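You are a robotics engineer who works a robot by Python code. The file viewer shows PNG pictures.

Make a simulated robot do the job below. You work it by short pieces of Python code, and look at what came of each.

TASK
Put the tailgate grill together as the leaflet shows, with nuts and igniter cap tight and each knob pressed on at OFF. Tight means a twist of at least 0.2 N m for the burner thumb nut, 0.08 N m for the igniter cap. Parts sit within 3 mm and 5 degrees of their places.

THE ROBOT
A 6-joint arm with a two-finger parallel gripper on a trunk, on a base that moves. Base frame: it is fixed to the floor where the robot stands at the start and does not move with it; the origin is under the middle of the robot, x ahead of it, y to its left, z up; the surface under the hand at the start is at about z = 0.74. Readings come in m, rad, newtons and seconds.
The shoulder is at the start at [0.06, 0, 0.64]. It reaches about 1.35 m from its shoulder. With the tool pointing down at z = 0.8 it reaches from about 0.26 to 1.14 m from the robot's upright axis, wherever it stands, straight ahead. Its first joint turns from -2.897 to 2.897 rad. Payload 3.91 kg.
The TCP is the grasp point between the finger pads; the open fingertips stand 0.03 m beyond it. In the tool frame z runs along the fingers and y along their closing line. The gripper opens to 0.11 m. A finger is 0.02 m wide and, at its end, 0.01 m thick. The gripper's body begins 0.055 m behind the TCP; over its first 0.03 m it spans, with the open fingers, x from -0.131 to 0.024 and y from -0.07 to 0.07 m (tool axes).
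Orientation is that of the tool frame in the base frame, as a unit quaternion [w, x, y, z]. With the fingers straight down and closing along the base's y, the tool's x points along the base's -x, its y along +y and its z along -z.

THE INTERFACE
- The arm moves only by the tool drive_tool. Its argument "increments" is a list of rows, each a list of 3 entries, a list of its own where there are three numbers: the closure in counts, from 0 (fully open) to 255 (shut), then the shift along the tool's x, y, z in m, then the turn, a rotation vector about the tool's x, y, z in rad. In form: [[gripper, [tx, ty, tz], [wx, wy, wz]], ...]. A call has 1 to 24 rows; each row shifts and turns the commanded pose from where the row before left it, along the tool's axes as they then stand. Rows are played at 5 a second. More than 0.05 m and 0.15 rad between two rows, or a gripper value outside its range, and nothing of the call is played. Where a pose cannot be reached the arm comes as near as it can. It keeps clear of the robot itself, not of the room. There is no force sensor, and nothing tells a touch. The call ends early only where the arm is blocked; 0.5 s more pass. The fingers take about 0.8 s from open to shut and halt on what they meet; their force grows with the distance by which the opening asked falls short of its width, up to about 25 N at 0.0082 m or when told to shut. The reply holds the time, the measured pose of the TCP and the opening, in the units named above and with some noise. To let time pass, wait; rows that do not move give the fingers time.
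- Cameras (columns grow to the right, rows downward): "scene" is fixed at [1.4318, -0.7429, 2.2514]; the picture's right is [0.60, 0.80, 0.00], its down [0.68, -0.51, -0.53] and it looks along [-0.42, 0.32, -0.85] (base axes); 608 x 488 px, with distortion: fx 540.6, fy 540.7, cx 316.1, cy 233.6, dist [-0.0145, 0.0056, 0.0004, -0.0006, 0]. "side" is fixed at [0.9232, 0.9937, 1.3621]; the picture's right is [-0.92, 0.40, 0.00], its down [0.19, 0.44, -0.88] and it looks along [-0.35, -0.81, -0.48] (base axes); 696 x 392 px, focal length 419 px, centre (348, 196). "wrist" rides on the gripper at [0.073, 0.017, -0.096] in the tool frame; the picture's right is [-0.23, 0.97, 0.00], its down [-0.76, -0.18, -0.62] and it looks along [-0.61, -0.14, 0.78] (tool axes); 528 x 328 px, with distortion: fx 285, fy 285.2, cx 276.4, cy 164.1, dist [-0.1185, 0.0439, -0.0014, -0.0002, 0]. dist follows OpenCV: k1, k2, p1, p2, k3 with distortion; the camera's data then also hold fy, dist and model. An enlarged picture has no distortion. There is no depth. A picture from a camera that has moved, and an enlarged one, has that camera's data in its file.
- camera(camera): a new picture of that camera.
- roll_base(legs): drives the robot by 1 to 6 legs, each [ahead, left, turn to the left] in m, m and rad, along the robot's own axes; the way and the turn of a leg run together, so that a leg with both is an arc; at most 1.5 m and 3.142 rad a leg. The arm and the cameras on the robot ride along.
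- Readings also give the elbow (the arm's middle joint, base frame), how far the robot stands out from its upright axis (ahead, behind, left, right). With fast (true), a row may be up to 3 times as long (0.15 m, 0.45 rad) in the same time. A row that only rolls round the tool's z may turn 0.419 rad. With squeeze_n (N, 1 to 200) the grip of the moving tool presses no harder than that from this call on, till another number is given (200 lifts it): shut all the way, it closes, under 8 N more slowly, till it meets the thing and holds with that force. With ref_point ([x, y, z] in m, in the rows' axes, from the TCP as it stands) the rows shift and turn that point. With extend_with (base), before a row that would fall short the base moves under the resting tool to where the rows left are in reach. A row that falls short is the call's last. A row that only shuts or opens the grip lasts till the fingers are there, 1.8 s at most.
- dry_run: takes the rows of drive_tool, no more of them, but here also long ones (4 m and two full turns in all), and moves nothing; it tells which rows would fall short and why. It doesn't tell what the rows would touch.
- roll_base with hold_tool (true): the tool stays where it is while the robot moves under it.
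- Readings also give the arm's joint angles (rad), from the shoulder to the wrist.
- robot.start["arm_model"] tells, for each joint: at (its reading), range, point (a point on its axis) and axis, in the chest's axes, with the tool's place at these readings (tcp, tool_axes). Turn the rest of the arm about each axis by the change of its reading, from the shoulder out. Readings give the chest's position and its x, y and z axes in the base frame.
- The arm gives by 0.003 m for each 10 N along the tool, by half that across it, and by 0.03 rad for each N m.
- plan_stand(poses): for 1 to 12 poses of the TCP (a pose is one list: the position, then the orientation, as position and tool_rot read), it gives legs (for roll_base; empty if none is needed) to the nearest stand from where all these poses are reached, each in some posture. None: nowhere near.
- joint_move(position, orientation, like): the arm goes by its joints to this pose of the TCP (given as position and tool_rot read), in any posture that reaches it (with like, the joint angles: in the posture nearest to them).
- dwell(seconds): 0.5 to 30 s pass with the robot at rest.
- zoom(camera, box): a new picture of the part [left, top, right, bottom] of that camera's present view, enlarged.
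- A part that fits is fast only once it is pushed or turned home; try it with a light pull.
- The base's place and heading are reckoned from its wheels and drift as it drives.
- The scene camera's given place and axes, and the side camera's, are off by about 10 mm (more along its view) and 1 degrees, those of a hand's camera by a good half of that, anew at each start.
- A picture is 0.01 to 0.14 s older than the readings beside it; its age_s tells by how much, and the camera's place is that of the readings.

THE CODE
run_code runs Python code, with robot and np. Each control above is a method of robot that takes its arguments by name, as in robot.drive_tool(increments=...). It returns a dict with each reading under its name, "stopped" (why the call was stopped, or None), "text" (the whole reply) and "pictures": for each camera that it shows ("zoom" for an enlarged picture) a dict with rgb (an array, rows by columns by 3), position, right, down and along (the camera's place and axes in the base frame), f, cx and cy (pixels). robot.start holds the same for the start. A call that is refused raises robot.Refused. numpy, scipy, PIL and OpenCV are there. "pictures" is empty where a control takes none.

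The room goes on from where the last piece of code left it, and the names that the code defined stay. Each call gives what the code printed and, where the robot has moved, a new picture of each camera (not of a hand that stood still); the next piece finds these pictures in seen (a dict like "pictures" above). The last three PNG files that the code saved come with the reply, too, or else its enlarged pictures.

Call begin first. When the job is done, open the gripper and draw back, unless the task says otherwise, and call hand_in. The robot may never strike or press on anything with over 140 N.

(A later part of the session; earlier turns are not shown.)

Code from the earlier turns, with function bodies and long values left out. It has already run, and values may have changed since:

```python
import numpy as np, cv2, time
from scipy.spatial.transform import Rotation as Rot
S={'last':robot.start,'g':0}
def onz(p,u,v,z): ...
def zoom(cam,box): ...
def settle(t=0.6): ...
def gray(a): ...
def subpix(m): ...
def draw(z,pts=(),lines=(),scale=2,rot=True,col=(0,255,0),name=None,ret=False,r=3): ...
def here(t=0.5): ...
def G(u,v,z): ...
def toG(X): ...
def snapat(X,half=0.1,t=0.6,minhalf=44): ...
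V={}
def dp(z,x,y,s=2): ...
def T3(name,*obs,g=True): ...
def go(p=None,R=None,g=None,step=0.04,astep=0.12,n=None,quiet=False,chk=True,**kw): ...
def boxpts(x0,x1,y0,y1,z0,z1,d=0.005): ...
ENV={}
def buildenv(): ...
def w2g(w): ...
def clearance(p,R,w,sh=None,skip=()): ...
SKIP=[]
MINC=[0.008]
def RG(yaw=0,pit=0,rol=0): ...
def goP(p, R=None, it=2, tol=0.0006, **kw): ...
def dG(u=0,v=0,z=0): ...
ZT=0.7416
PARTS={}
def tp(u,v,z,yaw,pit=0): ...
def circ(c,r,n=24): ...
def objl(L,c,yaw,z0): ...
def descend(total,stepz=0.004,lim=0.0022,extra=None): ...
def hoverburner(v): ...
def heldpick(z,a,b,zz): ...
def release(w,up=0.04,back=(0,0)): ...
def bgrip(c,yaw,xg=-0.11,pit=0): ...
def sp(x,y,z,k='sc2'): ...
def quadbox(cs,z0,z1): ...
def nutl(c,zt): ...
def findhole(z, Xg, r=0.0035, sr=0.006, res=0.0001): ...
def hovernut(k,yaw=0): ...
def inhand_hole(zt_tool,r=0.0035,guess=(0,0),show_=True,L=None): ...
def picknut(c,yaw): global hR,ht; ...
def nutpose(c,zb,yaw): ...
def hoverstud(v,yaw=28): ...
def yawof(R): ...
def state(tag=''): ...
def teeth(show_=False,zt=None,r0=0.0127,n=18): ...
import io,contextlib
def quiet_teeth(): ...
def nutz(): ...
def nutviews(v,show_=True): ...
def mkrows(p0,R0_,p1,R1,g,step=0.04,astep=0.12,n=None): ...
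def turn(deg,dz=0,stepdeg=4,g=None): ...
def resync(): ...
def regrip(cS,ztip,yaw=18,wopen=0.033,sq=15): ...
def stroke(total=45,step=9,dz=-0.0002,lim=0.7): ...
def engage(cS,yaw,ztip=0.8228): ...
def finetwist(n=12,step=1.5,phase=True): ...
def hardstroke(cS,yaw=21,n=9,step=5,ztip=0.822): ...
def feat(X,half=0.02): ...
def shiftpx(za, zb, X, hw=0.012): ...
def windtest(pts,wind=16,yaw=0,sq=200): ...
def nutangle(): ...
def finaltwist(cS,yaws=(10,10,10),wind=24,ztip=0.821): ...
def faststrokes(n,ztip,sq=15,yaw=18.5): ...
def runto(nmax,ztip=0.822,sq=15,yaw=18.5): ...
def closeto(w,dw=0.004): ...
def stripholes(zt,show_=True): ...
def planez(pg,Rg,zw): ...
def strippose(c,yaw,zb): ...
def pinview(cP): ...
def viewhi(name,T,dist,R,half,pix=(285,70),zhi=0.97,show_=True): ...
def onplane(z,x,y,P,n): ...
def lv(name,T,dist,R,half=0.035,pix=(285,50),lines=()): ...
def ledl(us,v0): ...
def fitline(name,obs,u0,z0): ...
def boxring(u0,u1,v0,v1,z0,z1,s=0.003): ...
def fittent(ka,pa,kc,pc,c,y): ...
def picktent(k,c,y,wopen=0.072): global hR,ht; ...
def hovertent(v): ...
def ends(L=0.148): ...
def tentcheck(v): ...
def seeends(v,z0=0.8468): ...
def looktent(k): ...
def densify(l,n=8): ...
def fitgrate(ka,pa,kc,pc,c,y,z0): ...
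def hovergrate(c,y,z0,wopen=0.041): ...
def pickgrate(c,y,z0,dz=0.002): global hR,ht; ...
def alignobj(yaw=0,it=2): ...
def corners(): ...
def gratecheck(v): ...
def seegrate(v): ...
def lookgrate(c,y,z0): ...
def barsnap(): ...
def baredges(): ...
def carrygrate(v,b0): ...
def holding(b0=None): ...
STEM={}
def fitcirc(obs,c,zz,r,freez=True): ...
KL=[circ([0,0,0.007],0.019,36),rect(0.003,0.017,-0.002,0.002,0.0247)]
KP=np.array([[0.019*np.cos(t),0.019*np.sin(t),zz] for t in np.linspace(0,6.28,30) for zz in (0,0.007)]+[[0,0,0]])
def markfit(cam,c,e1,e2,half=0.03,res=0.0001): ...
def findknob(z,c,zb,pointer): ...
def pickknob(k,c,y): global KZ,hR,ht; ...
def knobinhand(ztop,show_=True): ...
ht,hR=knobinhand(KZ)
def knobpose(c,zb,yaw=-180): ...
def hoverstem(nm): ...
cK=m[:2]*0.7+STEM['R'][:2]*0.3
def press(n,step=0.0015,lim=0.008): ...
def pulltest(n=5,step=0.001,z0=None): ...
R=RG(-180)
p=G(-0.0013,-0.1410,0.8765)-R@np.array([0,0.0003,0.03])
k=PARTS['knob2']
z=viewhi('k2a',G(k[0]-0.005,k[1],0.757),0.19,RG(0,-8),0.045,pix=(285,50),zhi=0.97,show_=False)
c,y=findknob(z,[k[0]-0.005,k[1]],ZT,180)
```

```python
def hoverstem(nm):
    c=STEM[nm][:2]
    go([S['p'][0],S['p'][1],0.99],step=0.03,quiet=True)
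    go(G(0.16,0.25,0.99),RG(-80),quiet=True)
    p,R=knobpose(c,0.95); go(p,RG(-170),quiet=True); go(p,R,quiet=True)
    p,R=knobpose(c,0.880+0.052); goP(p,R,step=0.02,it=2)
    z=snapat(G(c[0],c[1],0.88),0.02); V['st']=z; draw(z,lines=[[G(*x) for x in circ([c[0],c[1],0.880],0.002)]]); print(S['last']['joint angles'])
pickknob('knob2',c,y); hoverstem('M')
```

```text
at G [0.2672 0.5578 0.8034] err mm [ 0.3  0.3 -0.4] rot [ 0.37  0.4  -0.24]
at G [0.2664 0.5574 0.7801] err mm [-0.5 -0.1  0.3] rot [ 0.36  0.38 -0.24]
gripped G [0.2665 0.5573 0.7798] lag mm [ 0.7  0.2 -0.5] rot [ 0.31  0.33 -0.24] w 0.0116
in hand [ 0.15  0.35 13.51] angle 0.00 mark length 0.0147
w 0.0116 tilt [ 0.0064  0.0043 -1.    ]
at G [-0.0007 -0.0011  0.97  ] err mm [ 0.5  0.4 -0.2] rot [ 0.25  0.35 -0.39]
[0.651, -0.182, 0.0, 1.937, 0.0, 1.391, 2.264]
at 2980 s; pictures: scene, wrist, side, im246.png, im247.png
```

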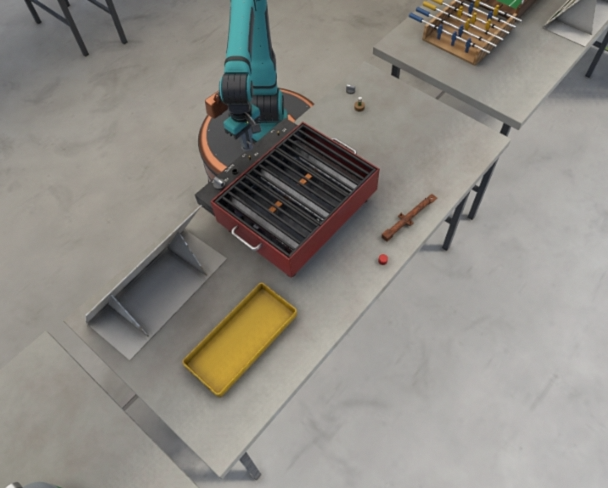

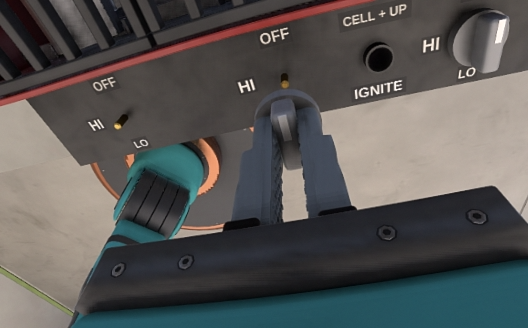

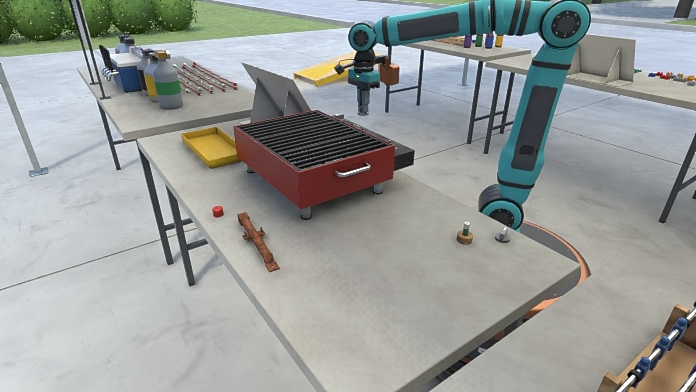

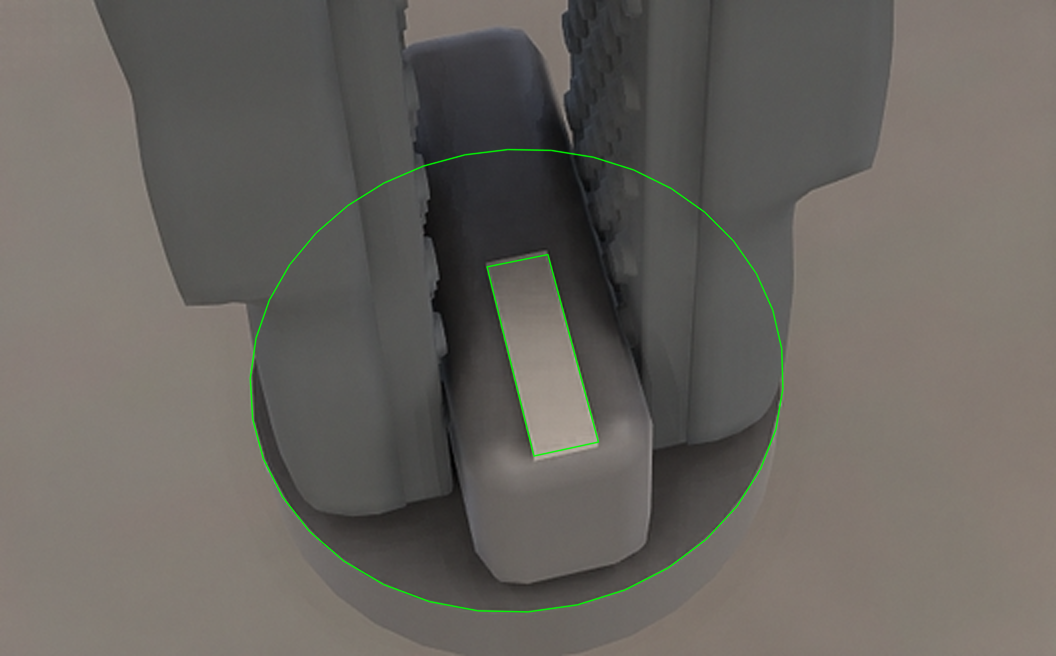

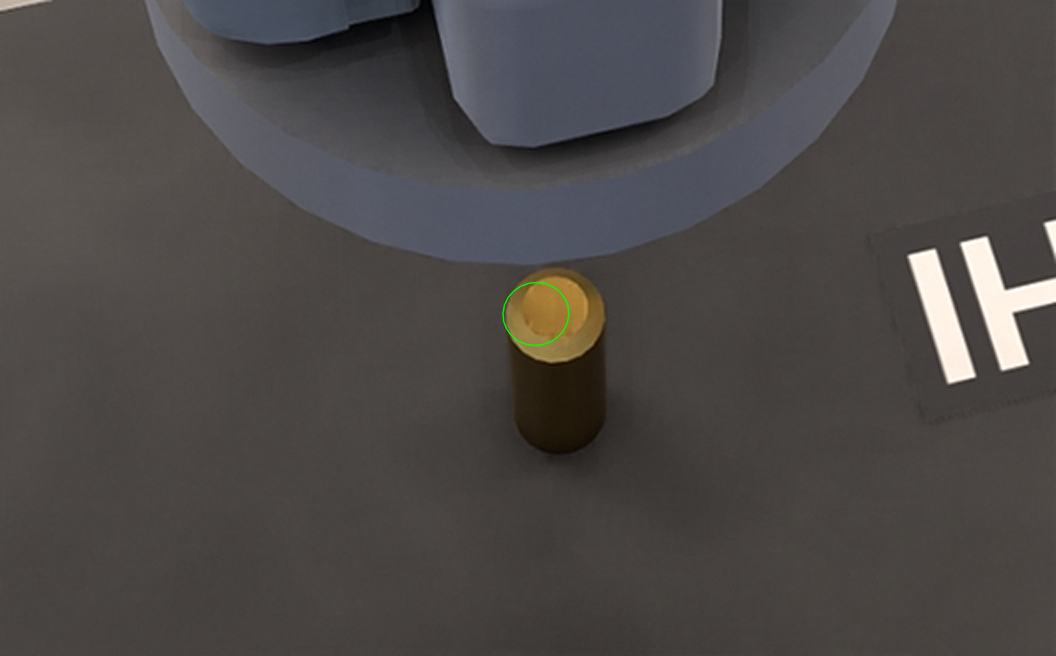

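```python
def fitknob(nm,px):
    global cK
    m=toG(onz(*dp(V['st'],*px),0.880)); print(m,STEM[nm])
    cK=m[:2]*0.75+STEM[nm][:2]*0.25
    SKIP[:]=[('held','stems'),('fingers','stems')]; MINC[0]=0.002
    p,R=here(); E=Rot.from_matrix(RG(-180)@R.T).as_matrix(); Rn=E@S['R']
    goP(knobpose(cK,0.8835)[0],Rn,step=0.008,it=4)
    if not descend(0.0105,0.0015,lim=0.003): return False
    out=press(12,lim=0.0062); knobinhand(KZ,show_=False)
    if out[-1][0]>0.870: return False
    return pulltest(4,step=0.0009)
def finishknob(nm):
    go(S['p']+dG(0,0,-0.003),step=0.002,quiet=True,chk=False)
    release(0.026,up=0.03); SKIP[:]=[]; MINC[0]=0.006
    go(S['p']+dG(0,0,0.02),g=w2g(0.07),quiet=True,chk=False)
    z=snapat(G(cK[0],cK[1],0.88),0.06); V['k'+nm]=z; c,y=findknob(z,cK,0.8685,0); draw(z,lines=objl(KL,cK,0,0.8685))
    ENV['knob'+nm]=np.vstack([np.array([cK[0],cK[1],0.868])+KP,boxpts(cK[0]-0.018,cK[0]+0.018,cK[1]-0.006,cK[1]+0.006,0.875,0.893,0.003)]); buildenv()
ok=fitknob('M',(555,307)); print(ok)
if ok: finishknob('M')
```

```text
[-0.0012 -0.0006  0.88  ] [-0.0011 -0.0018  0.879 ]
  clr (0.0179, 'held', 'panel', 1.0)
at G [-0.0019 -0.001   0.9223] err mm [-0.6 -0.4  0.6] rot [ 0.09 -0.06 -0.26]
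  obj [-0.0021 -0.0018  0.8822] lag [-1.9  1.2 -1.1] rot [ 0.11 -0.02 -0.24]
  obj [-0.0008 -0.0016  0.8821] lag [-0.7  1.4  0.3] rot [ 0.16 -0.01 -0.26]
  obj [-0.0014 -0.0012  0.8791] lag [-1.3  1.8 -1.2] rot [ 0.19 -0.03 -0.24]
  obj [-0.0013 -0.0014  0.878 ] lag [-1.1  1.6 -0.8] rot [ 0.15  0.02 -0.23]
  obj [-0.0014 -0.0019  0.8761] lag [-1.3  1.2 -1.1] rot [ 0.12 -0.   -0.25]
  obj [-0.001  -0.0016  0.8751] lag [-1.   1.4 -0.7] rot [ 0.27 -0.18 -0.21]
  obj [-0.001  -0.0012  0.8733] lag [-0.9  1.9 -1. ] rot [ 0.12  0.02 -0.28]
  obj [-0.0011 -0.001   0.872 ] lag [-1.   2.1 -0.8] rot [ 0.08  0.04 -0.24] w 0.0116
  obj [-0.0005 -0.0012  0.8709] lag [-0.4  2.  -0.4] rot [ 0.1   0.02 -0.26] w 0.0116
  obj [-0.0008 -0.0005  0.8683] lag [-0.6  2.6 -1.5] rot [ 0.08  0.09 -0.31] w 0.0116
  obj [-0.0016 -0.0014  0.8678] lag [-1.5  1.7 -0.5] rot [ 0.06  0.09 -0.27] w 0.0116
  obj [-0.0012 -0.0016  0.8671] lag [-1.3  1.5  0.3] rot [ 0.15 -0.13 -0.25] w 0.0116
  obj [-0.0012 -0.0016  0.8673] lag [-1.2  1.6  2. ] rot [ 0.13 -0.03 -0.31] w 0.0116
  obj [-0.0012 -0.0015  0.8672] lag [-1.2  1.6  3.4] rot [ 0.15 -0.06 -0.31] w 0.0116
WARN off aim: t 3001.4 p [ 0.3513 -0.222   0.9062] err [-2.1618  1.9055  5.7017] rot err deg [ 0.1  -0.   -0.08] w 0.0116 stop None
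  obj [-0.0012 -0.0016  0.8673] lag [-1.2  1.6  5. ] rot [ 0.14 -0.06 -0.25] w 0.0116
WARN off aim: t 3002.4 p [ 0.3513 -0.222   0.9062] err [-2.1715  1.9128  7.2016] rot err deg [ 0.1  -0.   -0.08] w 0.0116 stop None
  obj [-0.0015 -0.0012  0.8672] lag [-1.4  2.   6.4] rot [ 0.09  0.03 -0.28] w 0.0116
in hand [-0.1   0.35 13.51] angle 0.00 mark length 0.0141
  pull: rise 1.4 mm lag [-0.5  2.1  0.5]
  pull: rise 1.4 mm lag [-0.4  2.2 -0.4]
  pull: rise 1.4 mm lag [-0.5  2.1 -1.3]
  pull: rise 1.4 mm lag [-0.5  2.1 -2.2]
True
knob [-0.0013 -0.0013] pointer 0.1 mark 0.0140 x 0.0040
at 3013 s; pictures: scene, wrist, side, im248.png
```

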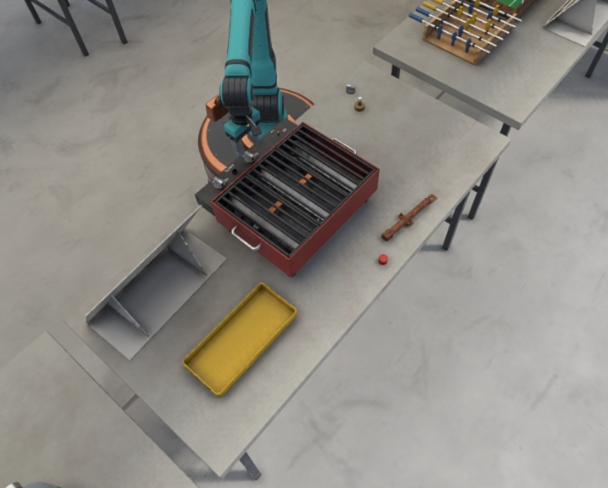

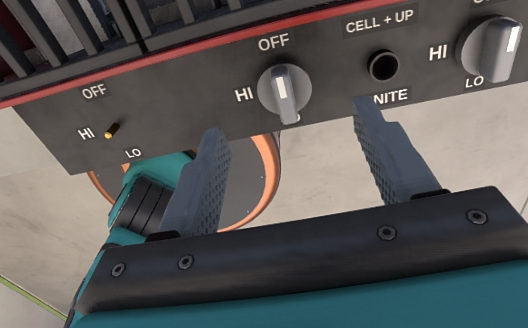

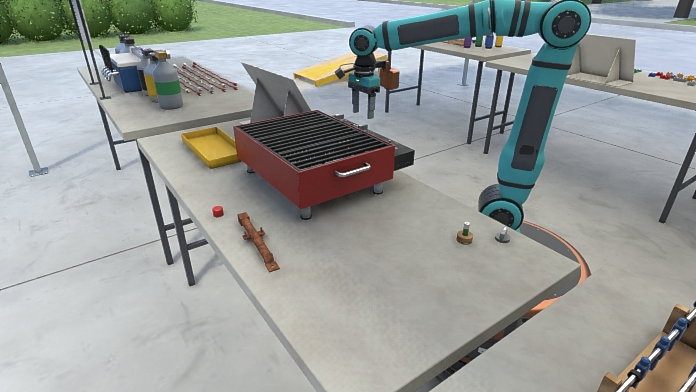

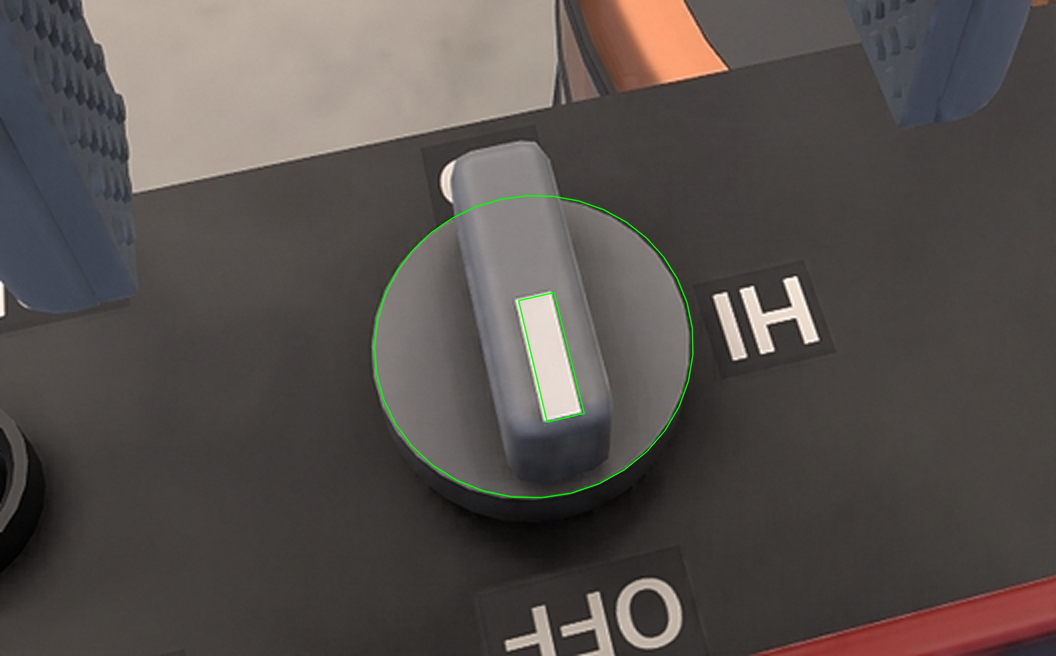

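```python
def labelshot():
    settle(0.5); return zoom('wrist',[200,20,360,120])['rgb']
def shift(a,b):
    t=gray(a)[60:220,150:380].astype(np.float32); m=cv2.matchTemplate(gray(b).astype(np.float32),t,cv2.TM_CCOEFF_NORMED); x,y,sc=subpix(m); return round(float(x-150),1),round(float(y-60),1),round(float(sc),2)
def pull2(target=-0.0042):
    p,R=here(); go(S['p']+dG(0,0,(p-S['p'])[2]+0.0005),step=0.002,quiet=True,chk=False); a=labelshot(); p,R=here(); z0=p[2]
    for i in range(7):
        go(S['p']+dG(0,0,0.0009),quiet=True,chk=False); p,R=here(); lag=(p-S['p'])[2]; s=shift(a,labelshot())
        print('  pull: rise %.1f lag %.1f'%((p[2]-z0)*1000,lag*1000),'label shift px',s)
        if p[2]-z0>0.0022: return False
        if lag<target: return True
    return False
def regripknob(c):
    SKIP[:]=[('fingers','stems'),('fingers','knobR'),('fingers','knobM'),('fingers','knobL')]; MINC[0]=0.003
    R=S['R']; p=G(c[0],c[1],0.8765)-R@np.array([0,0.0003,0.03])
    go(g=w2g(0.026),quiet=True); goP(p+dG(0,0,0.024),step=0.012,it=2); goP(p,step=0.006,it=3)
    go(g=255,quiet=True,chk=False,squeeze_n=200); settle(0.6); state()
regripknob([-0.0013,-0.0013]); press(7,lim=0.0062); ok=pull2(); print(ok)
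if ok:
    go(S['p']+dG(0,0,-0.001),quiet=True,chk=False); finishknob('M')
```

```text
at G [-0.0021 -0.0021  0.9293] err mm [-0.6 -1.3 -1.2] rot [ 0.39  0.25 -0.27]
  clr (0.0108, 'fingers', 'panel', 1.0)
at G [-0.0016 -0.0011  0.9061] err mm [-0.2 -0.3 -0.4] rot [ 0.36  0.3  -0.25]
 yaw -179.9 tip [-0.0015 -0.0011  0.8761] lag [-1.3  0.4 -1.6] rot [ 0.5   0.29 -0.26] w 0.0116 j7 2.257
  obj [-0.0013 -0.0014  0.8679] lag [-1.3  0.4 -0.1] rot [ 0.51  0.28 -0.25] w 0.0116
  obj [-0.0014 -0.0014  0.8679] lag [-1.3  0.4  1.4] rot [ 0.5   0.27 -0.25] w 0.0116
  obj [-0.0014 -0.0014  0.8678] lag [-1.3  0.4  2.9] rot [ 0.49  0.27 -0.25] w 0.0116
  obj [-0.0014 -0.0014  0.8678] lag [-1.3  0.4  4.4] rot [ 0.43  0.27 -0.25] w 0.0116
WARN off aim: t 3027.0 p [ 0.3526 -0.2215  0.9061] err [-0.7765  1.2923  5.9076] rot err deg [ 0.16  0.35 -0.08] w 0.0116 stop None
  obj [-0.0009 -0.0009  0.8679] lag [-0.9  1.1  5.9] rot [ 0.13  0.2  -0.24] w 0.0116
WARN off aim: t 3028.0 p [ 0.3526 -0.2214  0.9061] err [-0.7862  1.3996  7.4076] rot err deg [-0.16  0.2  -0.19] w 0.0116 stop None
  obj [-0.0009 -0.001   0.8679] lag [-1.   1.2  7.4] rot [-0.03  0.15 -0.3 ] w 0.0116
  pull: rise -0.0 lag -1.5 label shift px (-0.0, -0.1, 1.0)
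  pull: rise 0.0 lag -2.3 label shift px (0.1, -0.0, 1.0)
  pull: rise -0.0 lag -3.2 label shift px (0.1, -0.0, 1.0)
  pull: rise -0.0 lag -4.1 label shift px (0.1, -0.0, 1.0)
  pull: rise 3.2 lag -1.8 label shift px (3.3, -7.6, 0.96)
False
at 3038 s; pictures: scene, wrist, side, 6433_zoom.png, 6438_zoom.png, 6443_zoom.png
```

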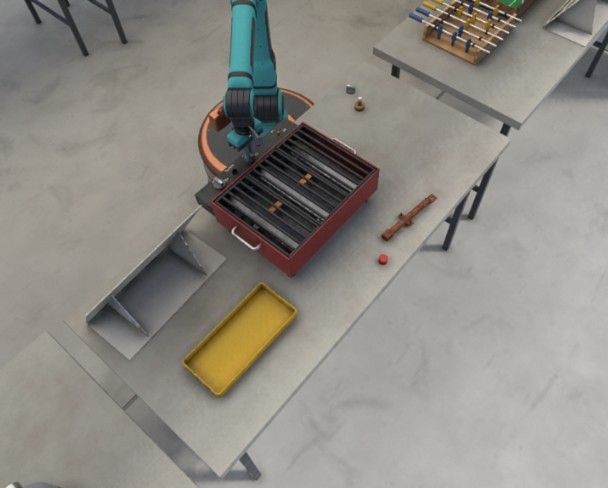

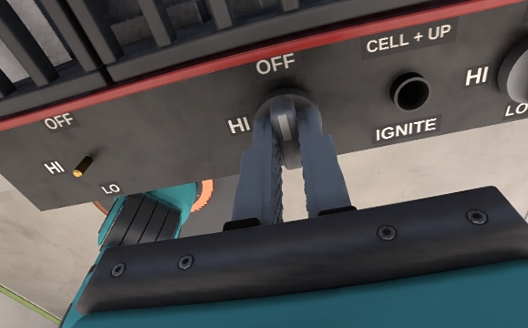

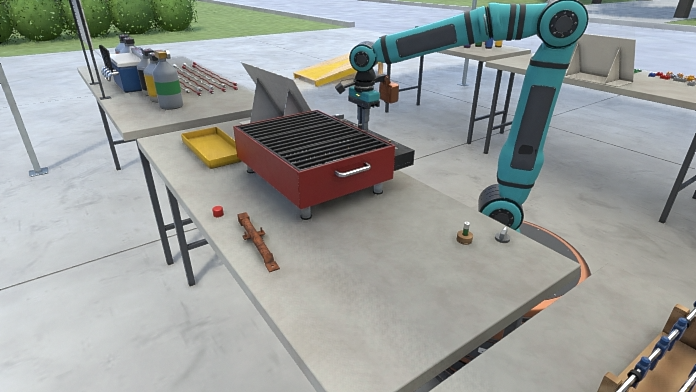

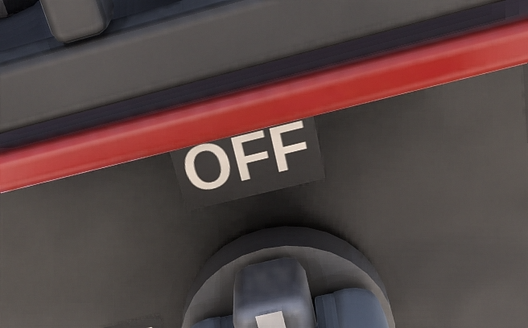

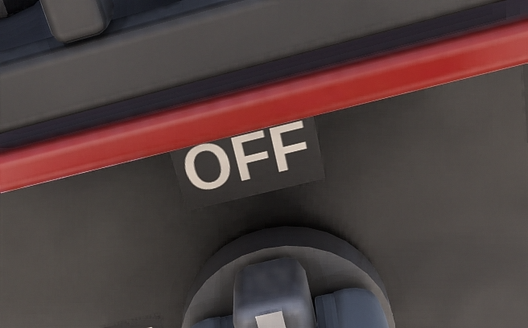

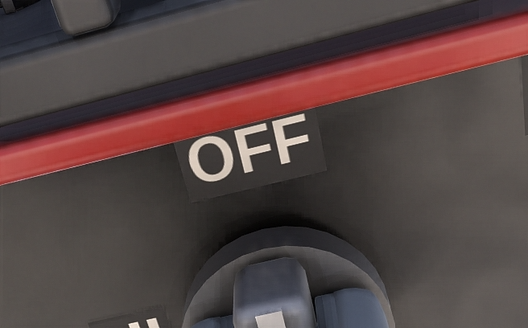

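```python
p,R=here(); z0=p[2]; print(toG(p+R@ht))
def steps(n,dz):
    for i in range(n):
        go(S['p']+dG(0,0,dz),quiet=True,chk=False); p,R=here(); print('  dz %.1f: z %.4f lag %.1f'%(dz*1000,toG(p+R@ht)[2],(p-S['p'])[2]*1000))
steps(6,0.0009); steps(6,-0.0009); steps(5,0.0009)
```

```text
[-0.0016 -0.0002  0.8713]
  dz 0.9: z 0.8725 lag -1.3
  dz 0.9: z 0.8728 lag -1.9
  dz 0.9: z 0.8742 lag -1.4
  dz 0.9: z 0.8742 lag -2.3
  dz 0.9: z 0.8756 lag -1.7
  dz 0.9: z 0.8768 lag -1.5
  dz -0.9: z 0.8754 lag -2.0
  dz -0.9: z 0.8750 lag -1.5
  dz -0.9: z 0.8750 lag -0.6
  dz -0.9: z 0.8729 lag -1.8
  dz -0.9: z 0.8714 lag -2.3
  dz -0.9: z 0.8714 lag -1.4
  dz 0.9: z 0.8714 lag -2.3
  dz 0.9: z 0.8727 lag -2.0
  dz 0.9: z 0.8740 lag -1.6
  dz 0.9: z 0.8742 lag -2.3
  dz 0.9: z 0.8758 lag -1.6
at 3053 s; pictures: scene, wrist, side
```

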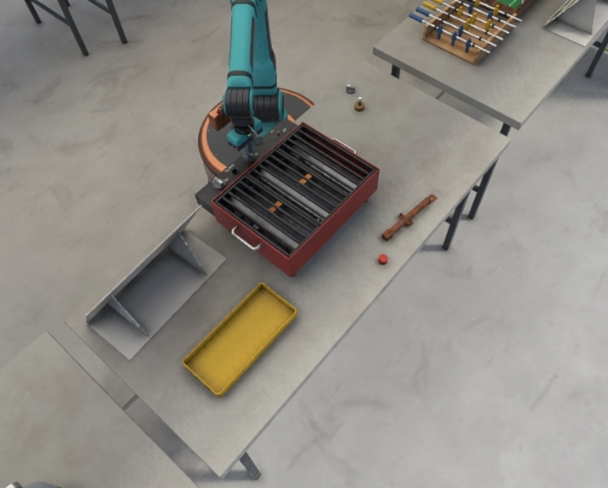

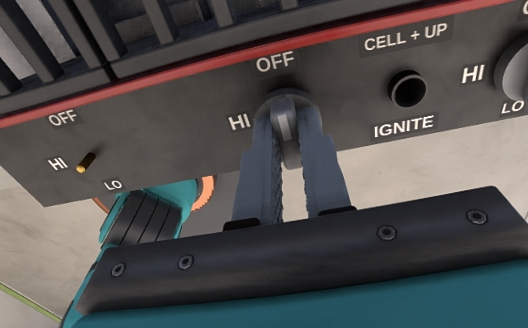

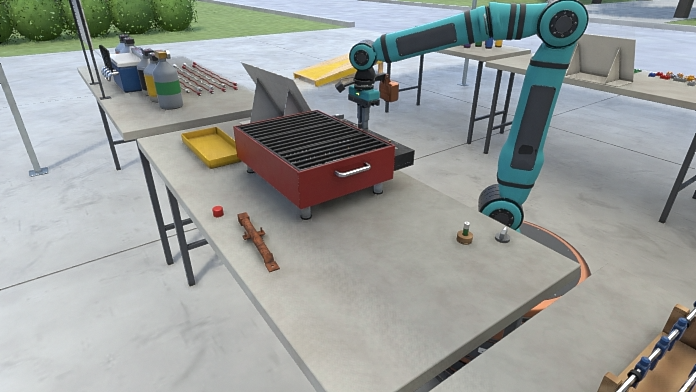

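```python
go(S['p']+dG(0,0,-0.005),step=0.002,quiet=True,chk=False)
a=None
with contextlib.redirect_stdout(io.StringIO()) as b:
    for i in range(14):
        go(S['p']+dG(0,0,-0.0012),quiet=True,chk=False); p,R=here(); lag=(p-S['p'])[2]; o=toG(p+R@ht)
        im=labelshot(); 
        if a is None and lag>0.0005: a=im
        print('OUT z %.4f lag %.1f'%(o[2],lag*1000),shift(a,im) if a is not None else '')
        if lag>0.0095: break
print('\n'.join(l for l in b.getvalue().split('\n') if l.startswith('OUT')))
knobinhand(KZ,show_=False)
ok=pull2(target=-0.0031); print(ok)
if ok:
    go(S['p']+dG(0,0,-0.0005),quiet=True,chk=False); finishknob('M')
```

```text
OUT z 0.8700 lag -1.2 
OUT z 0.8689 lag -1.1 
OUT z 0.8680 lag -0.7 
OUT z 0.8681 lag 0.5 (-0.0, 0.0, 1.0)
OUT z 0.8681 lag 1.7 (0.0, 0.1, 1.0)
OUT z 0.8681 lag 2.9 (0.0, 0.1, 1.0)
OUT z 0.8681 lag 4.1 (-0.0, 0.1, 1.0)
OUT z 0.8681 lag 5.3 (-0.0, 0.1, 1.0)
OUT z 0.8679 lag 6.4 (-0.1, 0.2, 0.99)
OUT z 0.8680 lag 7.6 (-0.2, 0.2, 0.99)
OUT z 0.8679 lag 8.8 (-0.3, 0.2, 0.99)
OUT z 0.8683 lag 10.3 (-0.4, 0.3, 0.99)
in hand [ 0.3   0.33 13.51] angle 0.17 mark length 0.0142
  pull: rise 0.0 lag -1.7 label shift px (0.1, -0.1, 1.0)
  pull: rise 0.0 lag -2.6 label shift px (0.1, -0.1, 1.0)
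  pull: rise 0.0 lag -3.5 label shift px (0.2, -0.1, 1.0)
True
knob [-0.0008 -0.0016] pointer 0.1 mark 0.0140 x 0.0040
at 3084 s; pictures: scene, wrist, side, im249.png
```

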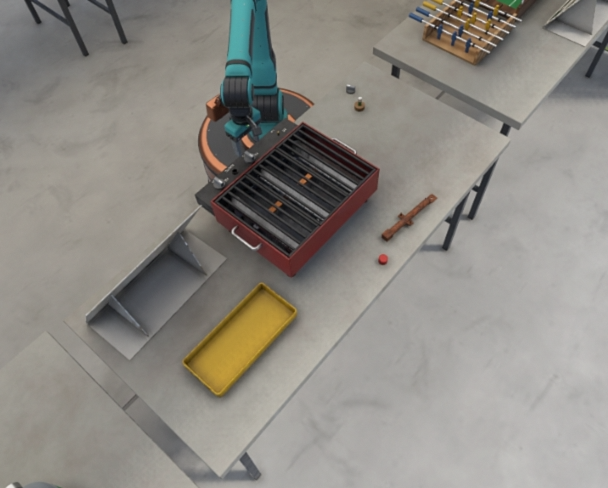

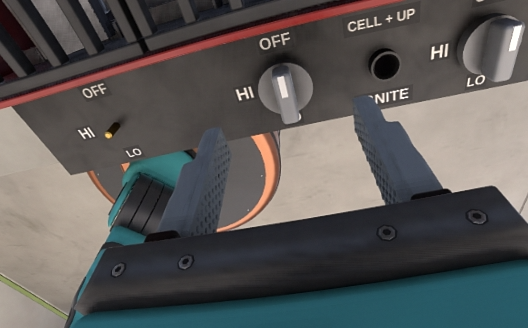

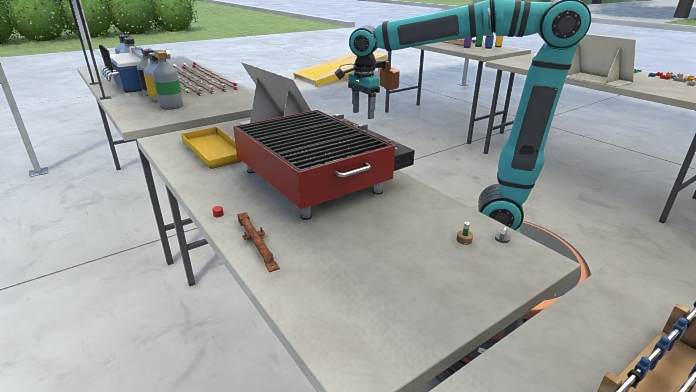

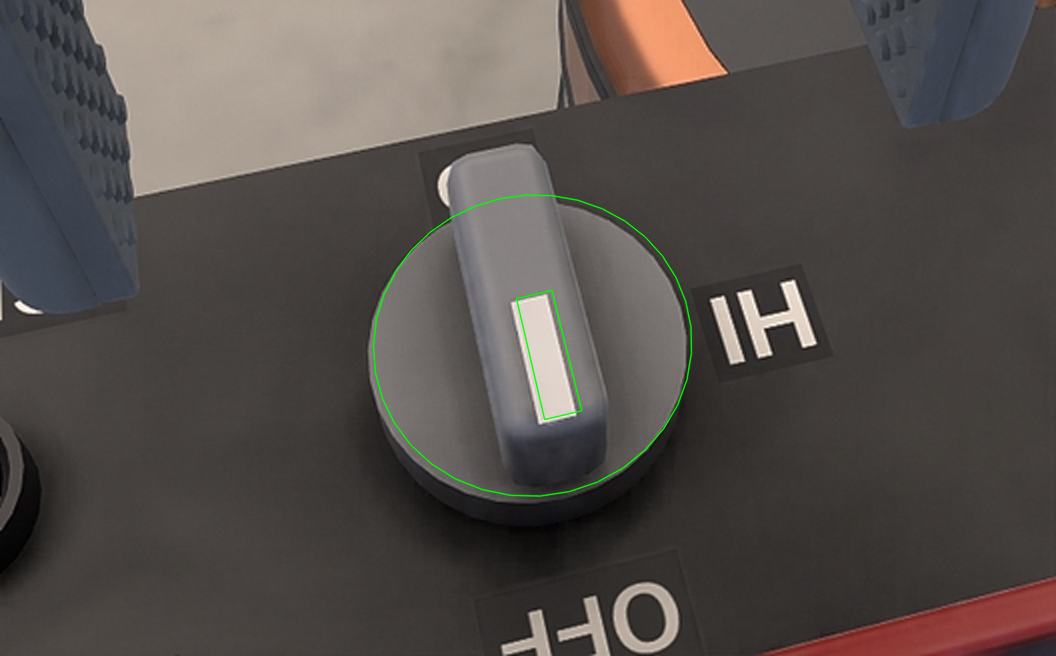

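```python
go([S['p'][0],S['p'][1],0.99],quiet=True); go(G(0.16,0.25,0.99),RG(-80),quiet=True); go(G(0.15,0.45,0.97),RG(0),quiet=True)
k=PARTS['knob3']; z=viewhi('k3a',G(k[0]-0.003,k[1]-0.002,0.757),0.21,RG(0,-8),0.045,pix=(285,50),zhi=0.97,show_=False)
c,y=findknob(z,[k[0]-0.003,k[1]-0.002],ZT,180); draw(z,lines=objl(KL,c,y,ZT))
yaw=(y+360)%360-180; p,R=tp(c[0],c[1],0.7498,yaw); print(yaw,clearance(p,R,0.026,skip=['knob3'])[:5])
```

```text
knob [-0.0234  0.5723] pointer -157.7 mark 0.0140 x 0.0040
22.25669914015623 [(0.0083, 'fingers', 'table'), (0.0396, 'body', 'batt'), (0.0432, 'orange', 'batt'), (0.0487, 'fingers', 'batt')]
at 3095 s; pictures: scene, wrist, side, im250.png
```

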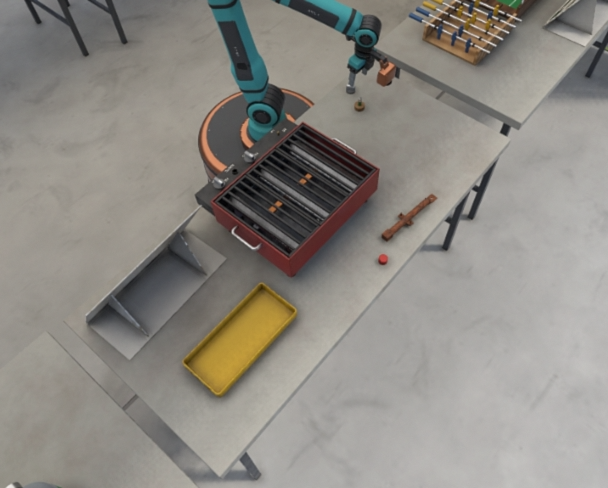

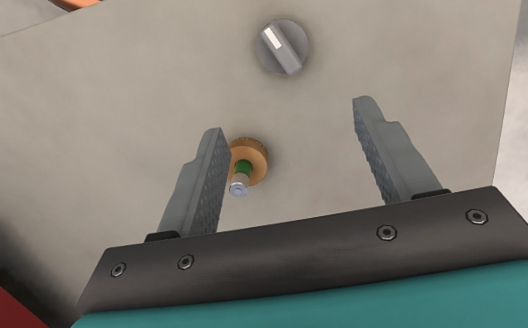

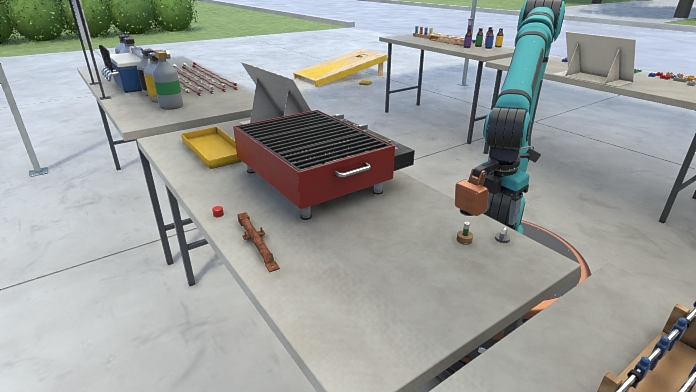

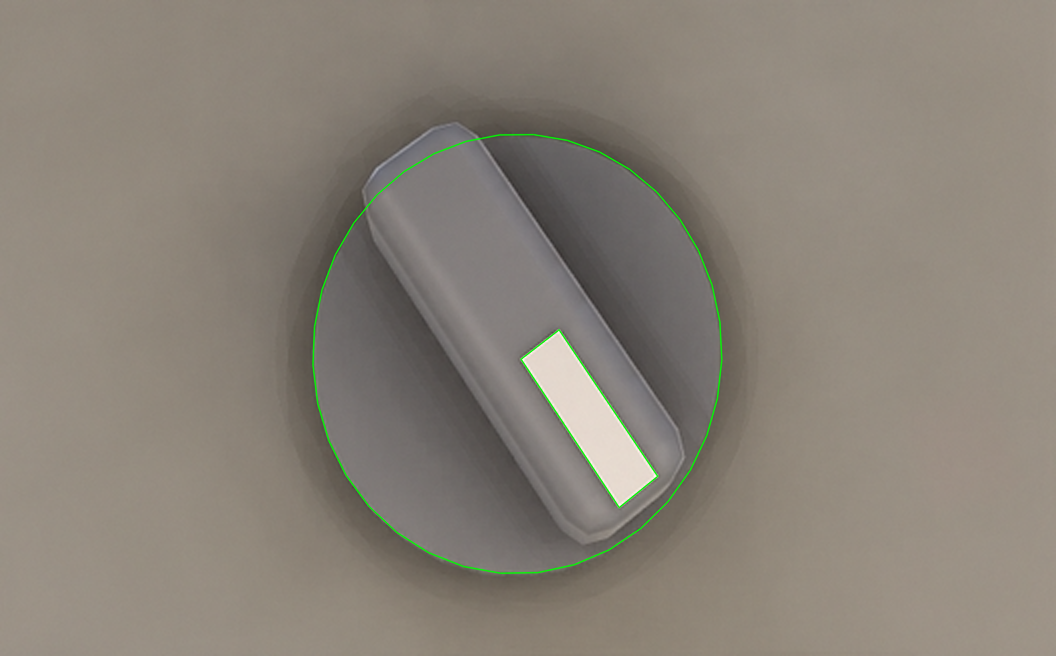

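```python
pickknob('knob3',c,y)
go([S['p'][0],S['p'][1],0.93],step=0.03,quiet=True); go(G(0.15,0.45,0.98),RG(0),quiet=True)
hoverstem('L')
```

```text
at G [-0.0234  0.5727  0.8029] err mm [-0.2  0.6 -0.9] rot [ 0.25  0.19 -0.03]
at G [-0.0234  0.5722  0.7794] err mm [-0.1  0.2 -0.4] rot [ 0.22  0.17 -0.05]
gripped G [-0.023   0.5718  0.7803] lag mm [0.2 1.3 1.3] rot [ 0.21  0.21 -0.07] w 0.0112
in hand [ 0.62  0.3  14.03] angle 0.00 mark length 0.0147
w 0.0112 tilt [ 0.0023  0.0052 -1.    ]
at G [-0.0014  0.1403  0.9705] err mm [ 0.3  0.3 -0.2] rot [ 0.16  0.32 -0.06]
[0.417, -0.351, 0.0, 2.072, 0.0, 1.428, 2.494]
at 3123 s; pictures: scene, wrist, side, im251.png, im252.png
```

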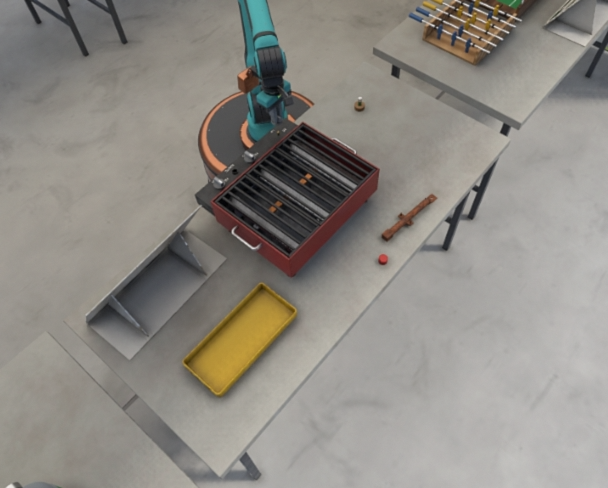

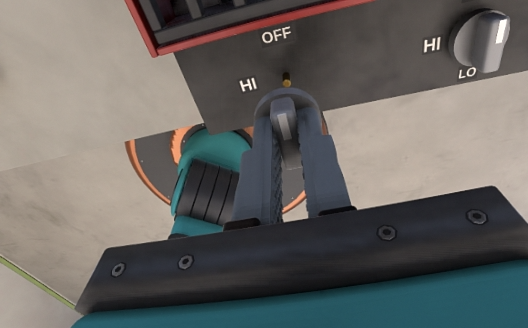

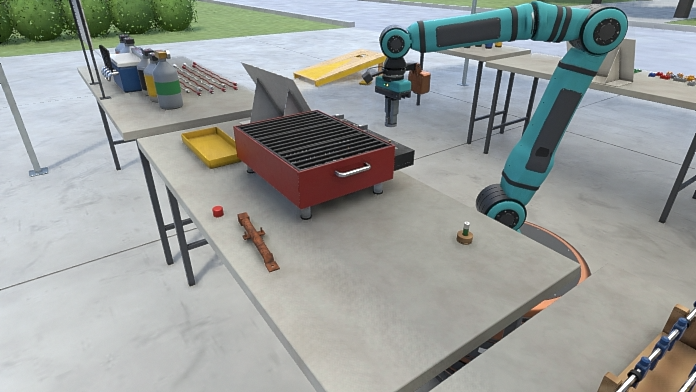

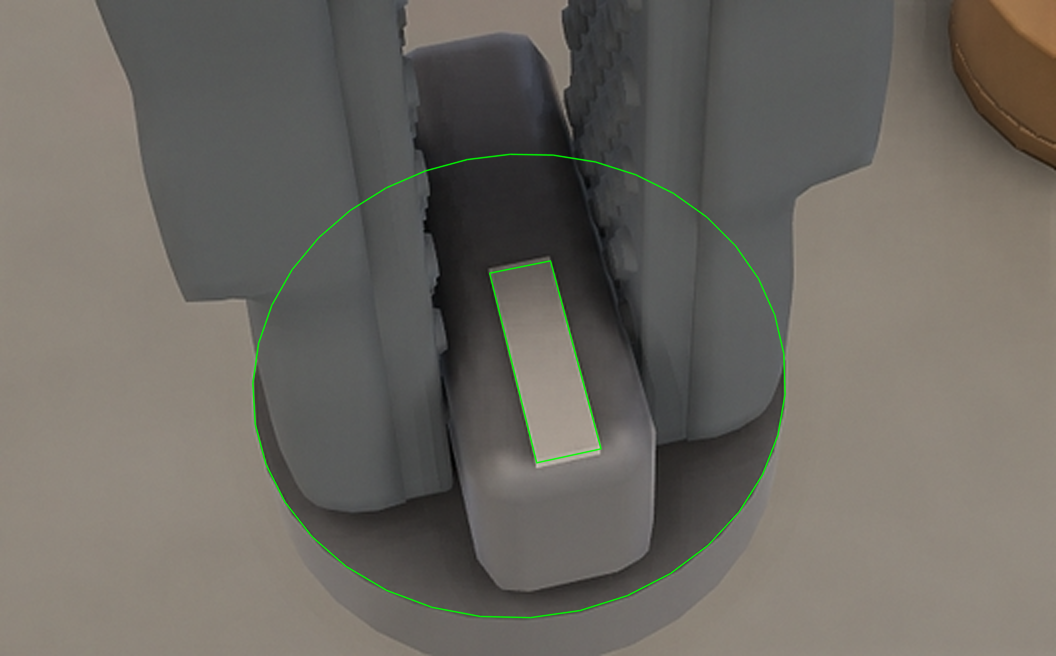

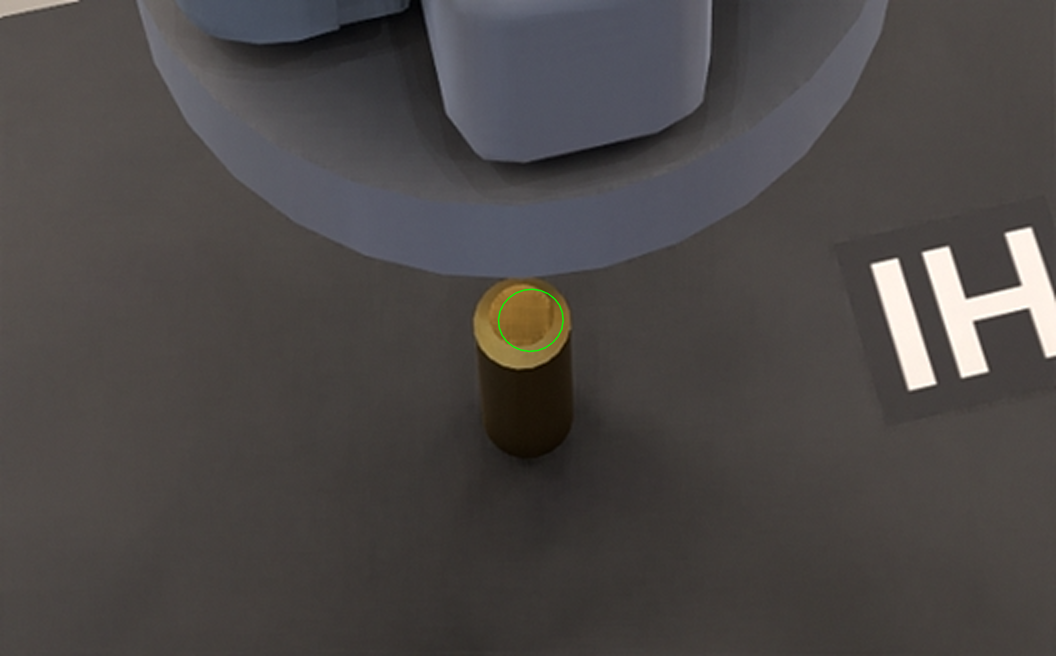

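```python
def fitknob(nm,px):
    global cK
    m=toG(onz(*dp(V['st'],*px),0.880)); print(m,STEM[nm])
    cK=m[:2]*0.75+STEM[nm][:2]*0.25
    SKIP[:]=[('held','stems'),('fingers','stems')]; MINC[0]=0.002
    p,R=here(); E=Rot.from_matrix(RG(-180)@R.T).as_matrix(); Rn=E@S['R']
    goP(knobpose(cK,0.8835)[0],Rn,step=0.008,it=4)
    if not descend(0.0105,0.0015,lim=0.003): return False
    with contextlib.redirect_stdout(io.StringIO()): out=press(13,lim=0.007)
    print([(round(a,4),round(b*1000,1)) for a,b in out]); knobinhand(KZ,show_=False)
    if out[-1][0]>0.870: return False
    base=np.mean([b for a,b in out[:3]]); print('free lag',base)
    return pull2(target=base-0.0017)
ok=fitknob('L',(522,314)); print(ok)
if ok:
    go(S['p']+dG(0,0,0.0005),quiet=True,chk=False) if False else None
    finishknob('L')
```

```text
[-0.0016  0.1392  0.88  ] [-0.0011  0.1397  0.8809]
  clr (0.0179, 'held', 'panel', 1.0)
at G [-0.0035  0.1389  0.9228] err mm [-1.4 -0.7  0.6] rot [ 0.07  0.3  -0.11]
  obj [-0.0019  0.1374  0.883 ] lag [-0.5 -0.  -0.4] rot [ 0.15  0.3  -0.08]
  obj [-0.0006  0.1393  0.881 ] lag [ 0.7  1.9 -0.8] rot [ 0.12  0.17 -0.11]
  obj [-0.0022  0.138   0.8803] lag [-1.   0.6 -0.1] rot [ 0.18  0.14 -0.08]
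  obj [-0.0015  0.1392  0.8782] lag [-0.2  1.8 -0.6] rot [ 0.27  0.05 -0.1 ]
  obj [-0.0017  0.1384  0.8768] lag [-0.5  0.9 -0.5] rot [ 0.23  0.   -0.09]
  obj [-0.0019  0.1391  0.8764] lag [-0.7  1.7  0.6] rot [ 0.27  0.03 -0.11]
  obj [-0.0012  0.1387  0.8734] lag [-0.1  1.3 -1. ] rot [ 0.22  0.02 -0.11]
[(np.float64(0.8721), np.float64(-0.8)), (np.float64(0.8713), np.float64(-0.1)), (np.float64(0.8693), np.float64(-0.6)), (np.float64(0.8685), np.float64(0.2)), (np.float64(0.8667), np.float64(-0.1)), (np.float64(0.8665), np.float64(1.1)), (np.float64(0.8664), np.float64(2.6)), (np.float64(0.8664), np.float64(4.1)), (np.float64(0.8664), np.float64(5.6)), (np.float64(0.8664), np.float64(7.1))]
in hand [ 0.75  0.37 14.03] angle 0.00 mark length 0.0140
free lag -0.0004742322375282197
  pull: rise 2.2 lag 0.5 label shift px (0.3, -0.5, 0.98)
False
at 3150 s; pictures: scene, wrist, side, 6739_zoom.png, 6745_zoom.png, 6752_zoom.png
```

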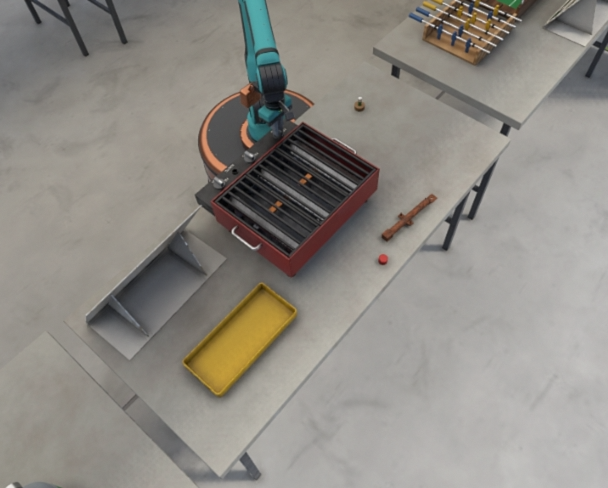

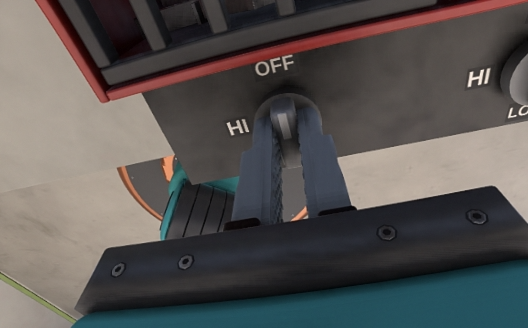

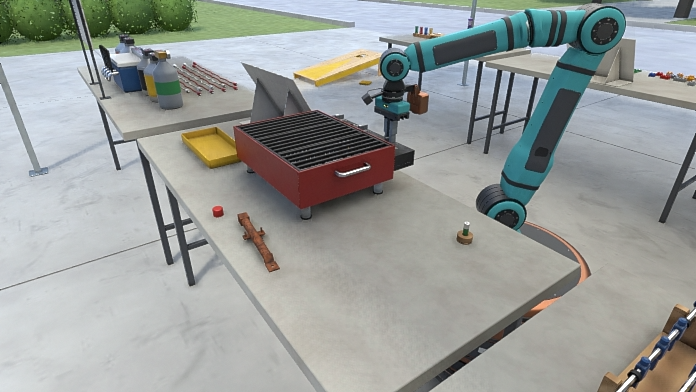

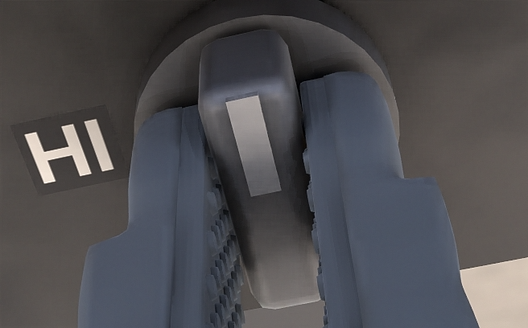

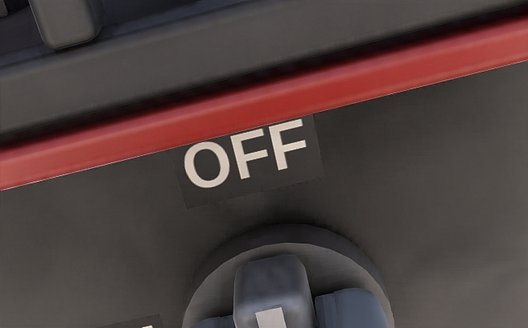

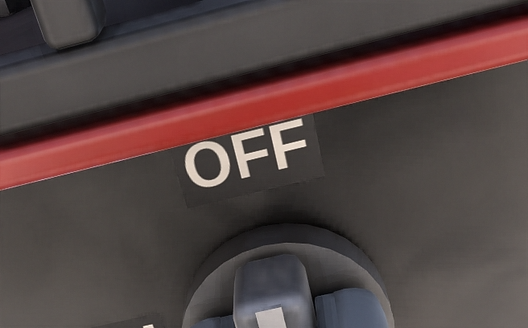

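```python
a=labelshot()
for i in range(3):
    go(S['p']+dG(0,0,0.0007),quiet=True,chk=False); p,R=here(); s=shift(a,labelshot()); print('cmd +%.1f mm: z %.4f lag %.1f'%(0.7*(i+1),toG(p+R@ht)[2],(p-S['p'])[2]*1000),s)
    if abs(s[1])>2: break
print('fast' if abs(s[1])<1 else 'loose')
if abs(s[1])<1:
    go(S['p']+dG(0,0,0.0005),quiet=True,chk=False) if False else None
    finishknob('L')
```

```text
cmd +0.7 mm: z 0.8688 lag 0.3 (0.2, -0.2, 0.99)
cmd +1.4 mm: z 0.8688 lag -0.4 (0.1, -0.2, 0.99)
cmd +2.1 mm: z 0.8688 lag -1.1 (0.1, -0.2, 0.99)
fast
knob [-0.0012  0.1399] pointer 0.0 mark 0.0140 x 0.0040
at 3159 s; pictures: scene, wrist, side, im253.png
```

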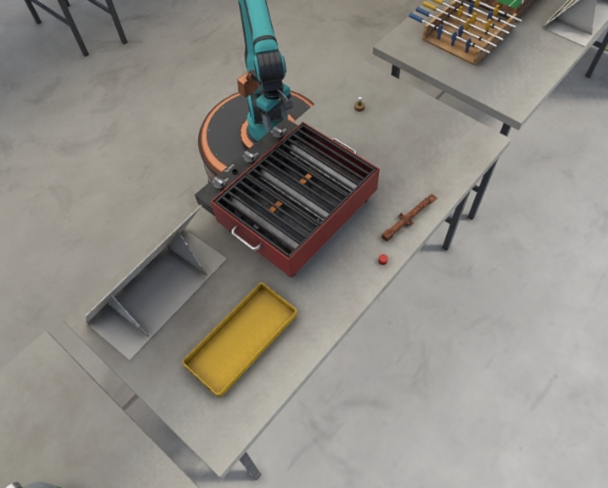

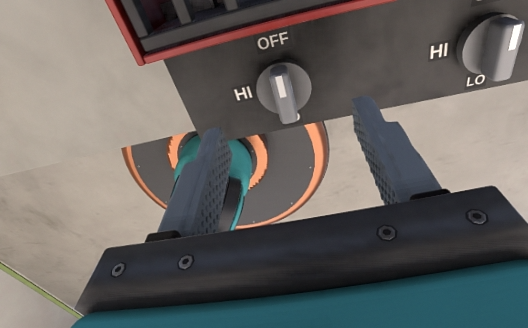

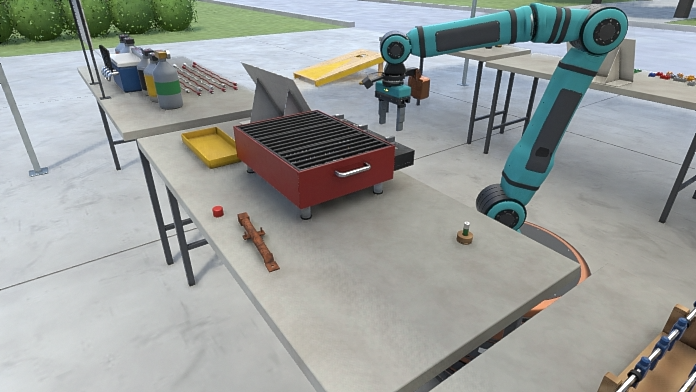

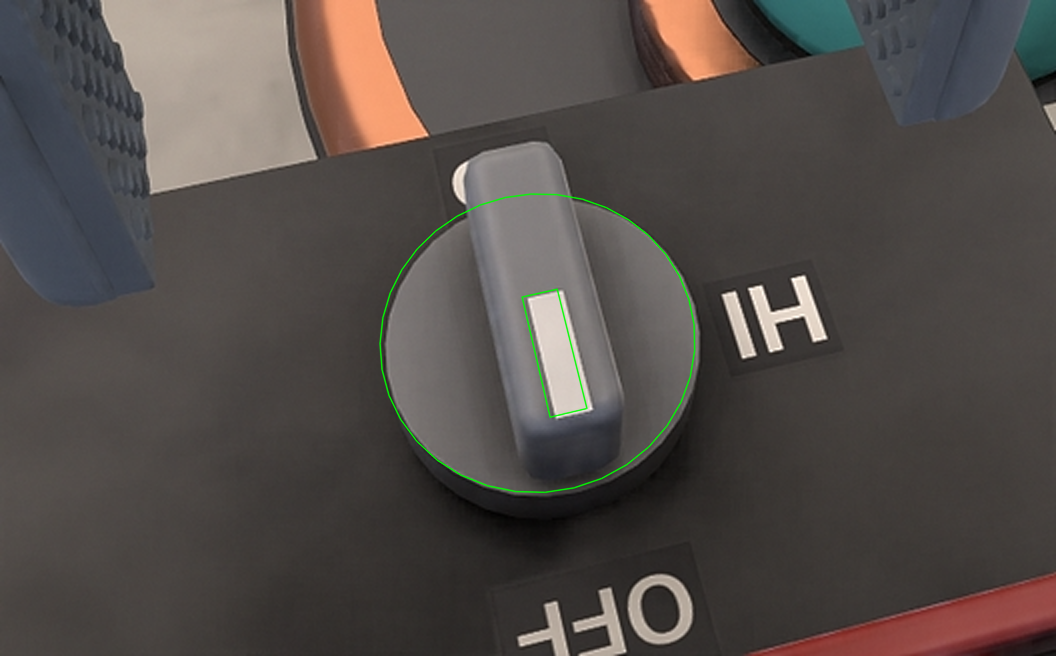

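```python
go(S['p']+dG(0,0,0.03),quiet=True); go(R=RG(-90),quiet=True)
viewhi('tu1',G(-0.001,-0.071,0.871),0.19,RG(-90,-12),0.02,pix=(285,35),zhi=0.99)
go(S['p']+dG(0,0,0.02),RG(-45,0),quiet=True); go(G(0.15,0.3,1.0),RG(0),quiet=True)
k=PARTS['batt']
viewhi('b1',G(k[0]-0.003,k[1]-0.002,0.785),0.19,RG(0,-10),0.04,pix=(285,45),zhi=0.97)
viewhi('b2',G(k[0]-0.003,k[1]-0.002,0.770),0.21,RG(60,28),0.06,pix=(285,70),zhi=0.92);
```

```text
clr (0.0144, 'fingers', 'walls', 1.0)
  clr (0.0162, 'fingers', 'walls', 0.09)
at 3180 s; pictures: scene, wrist, side, im254.png, im255.png, im256.png
```

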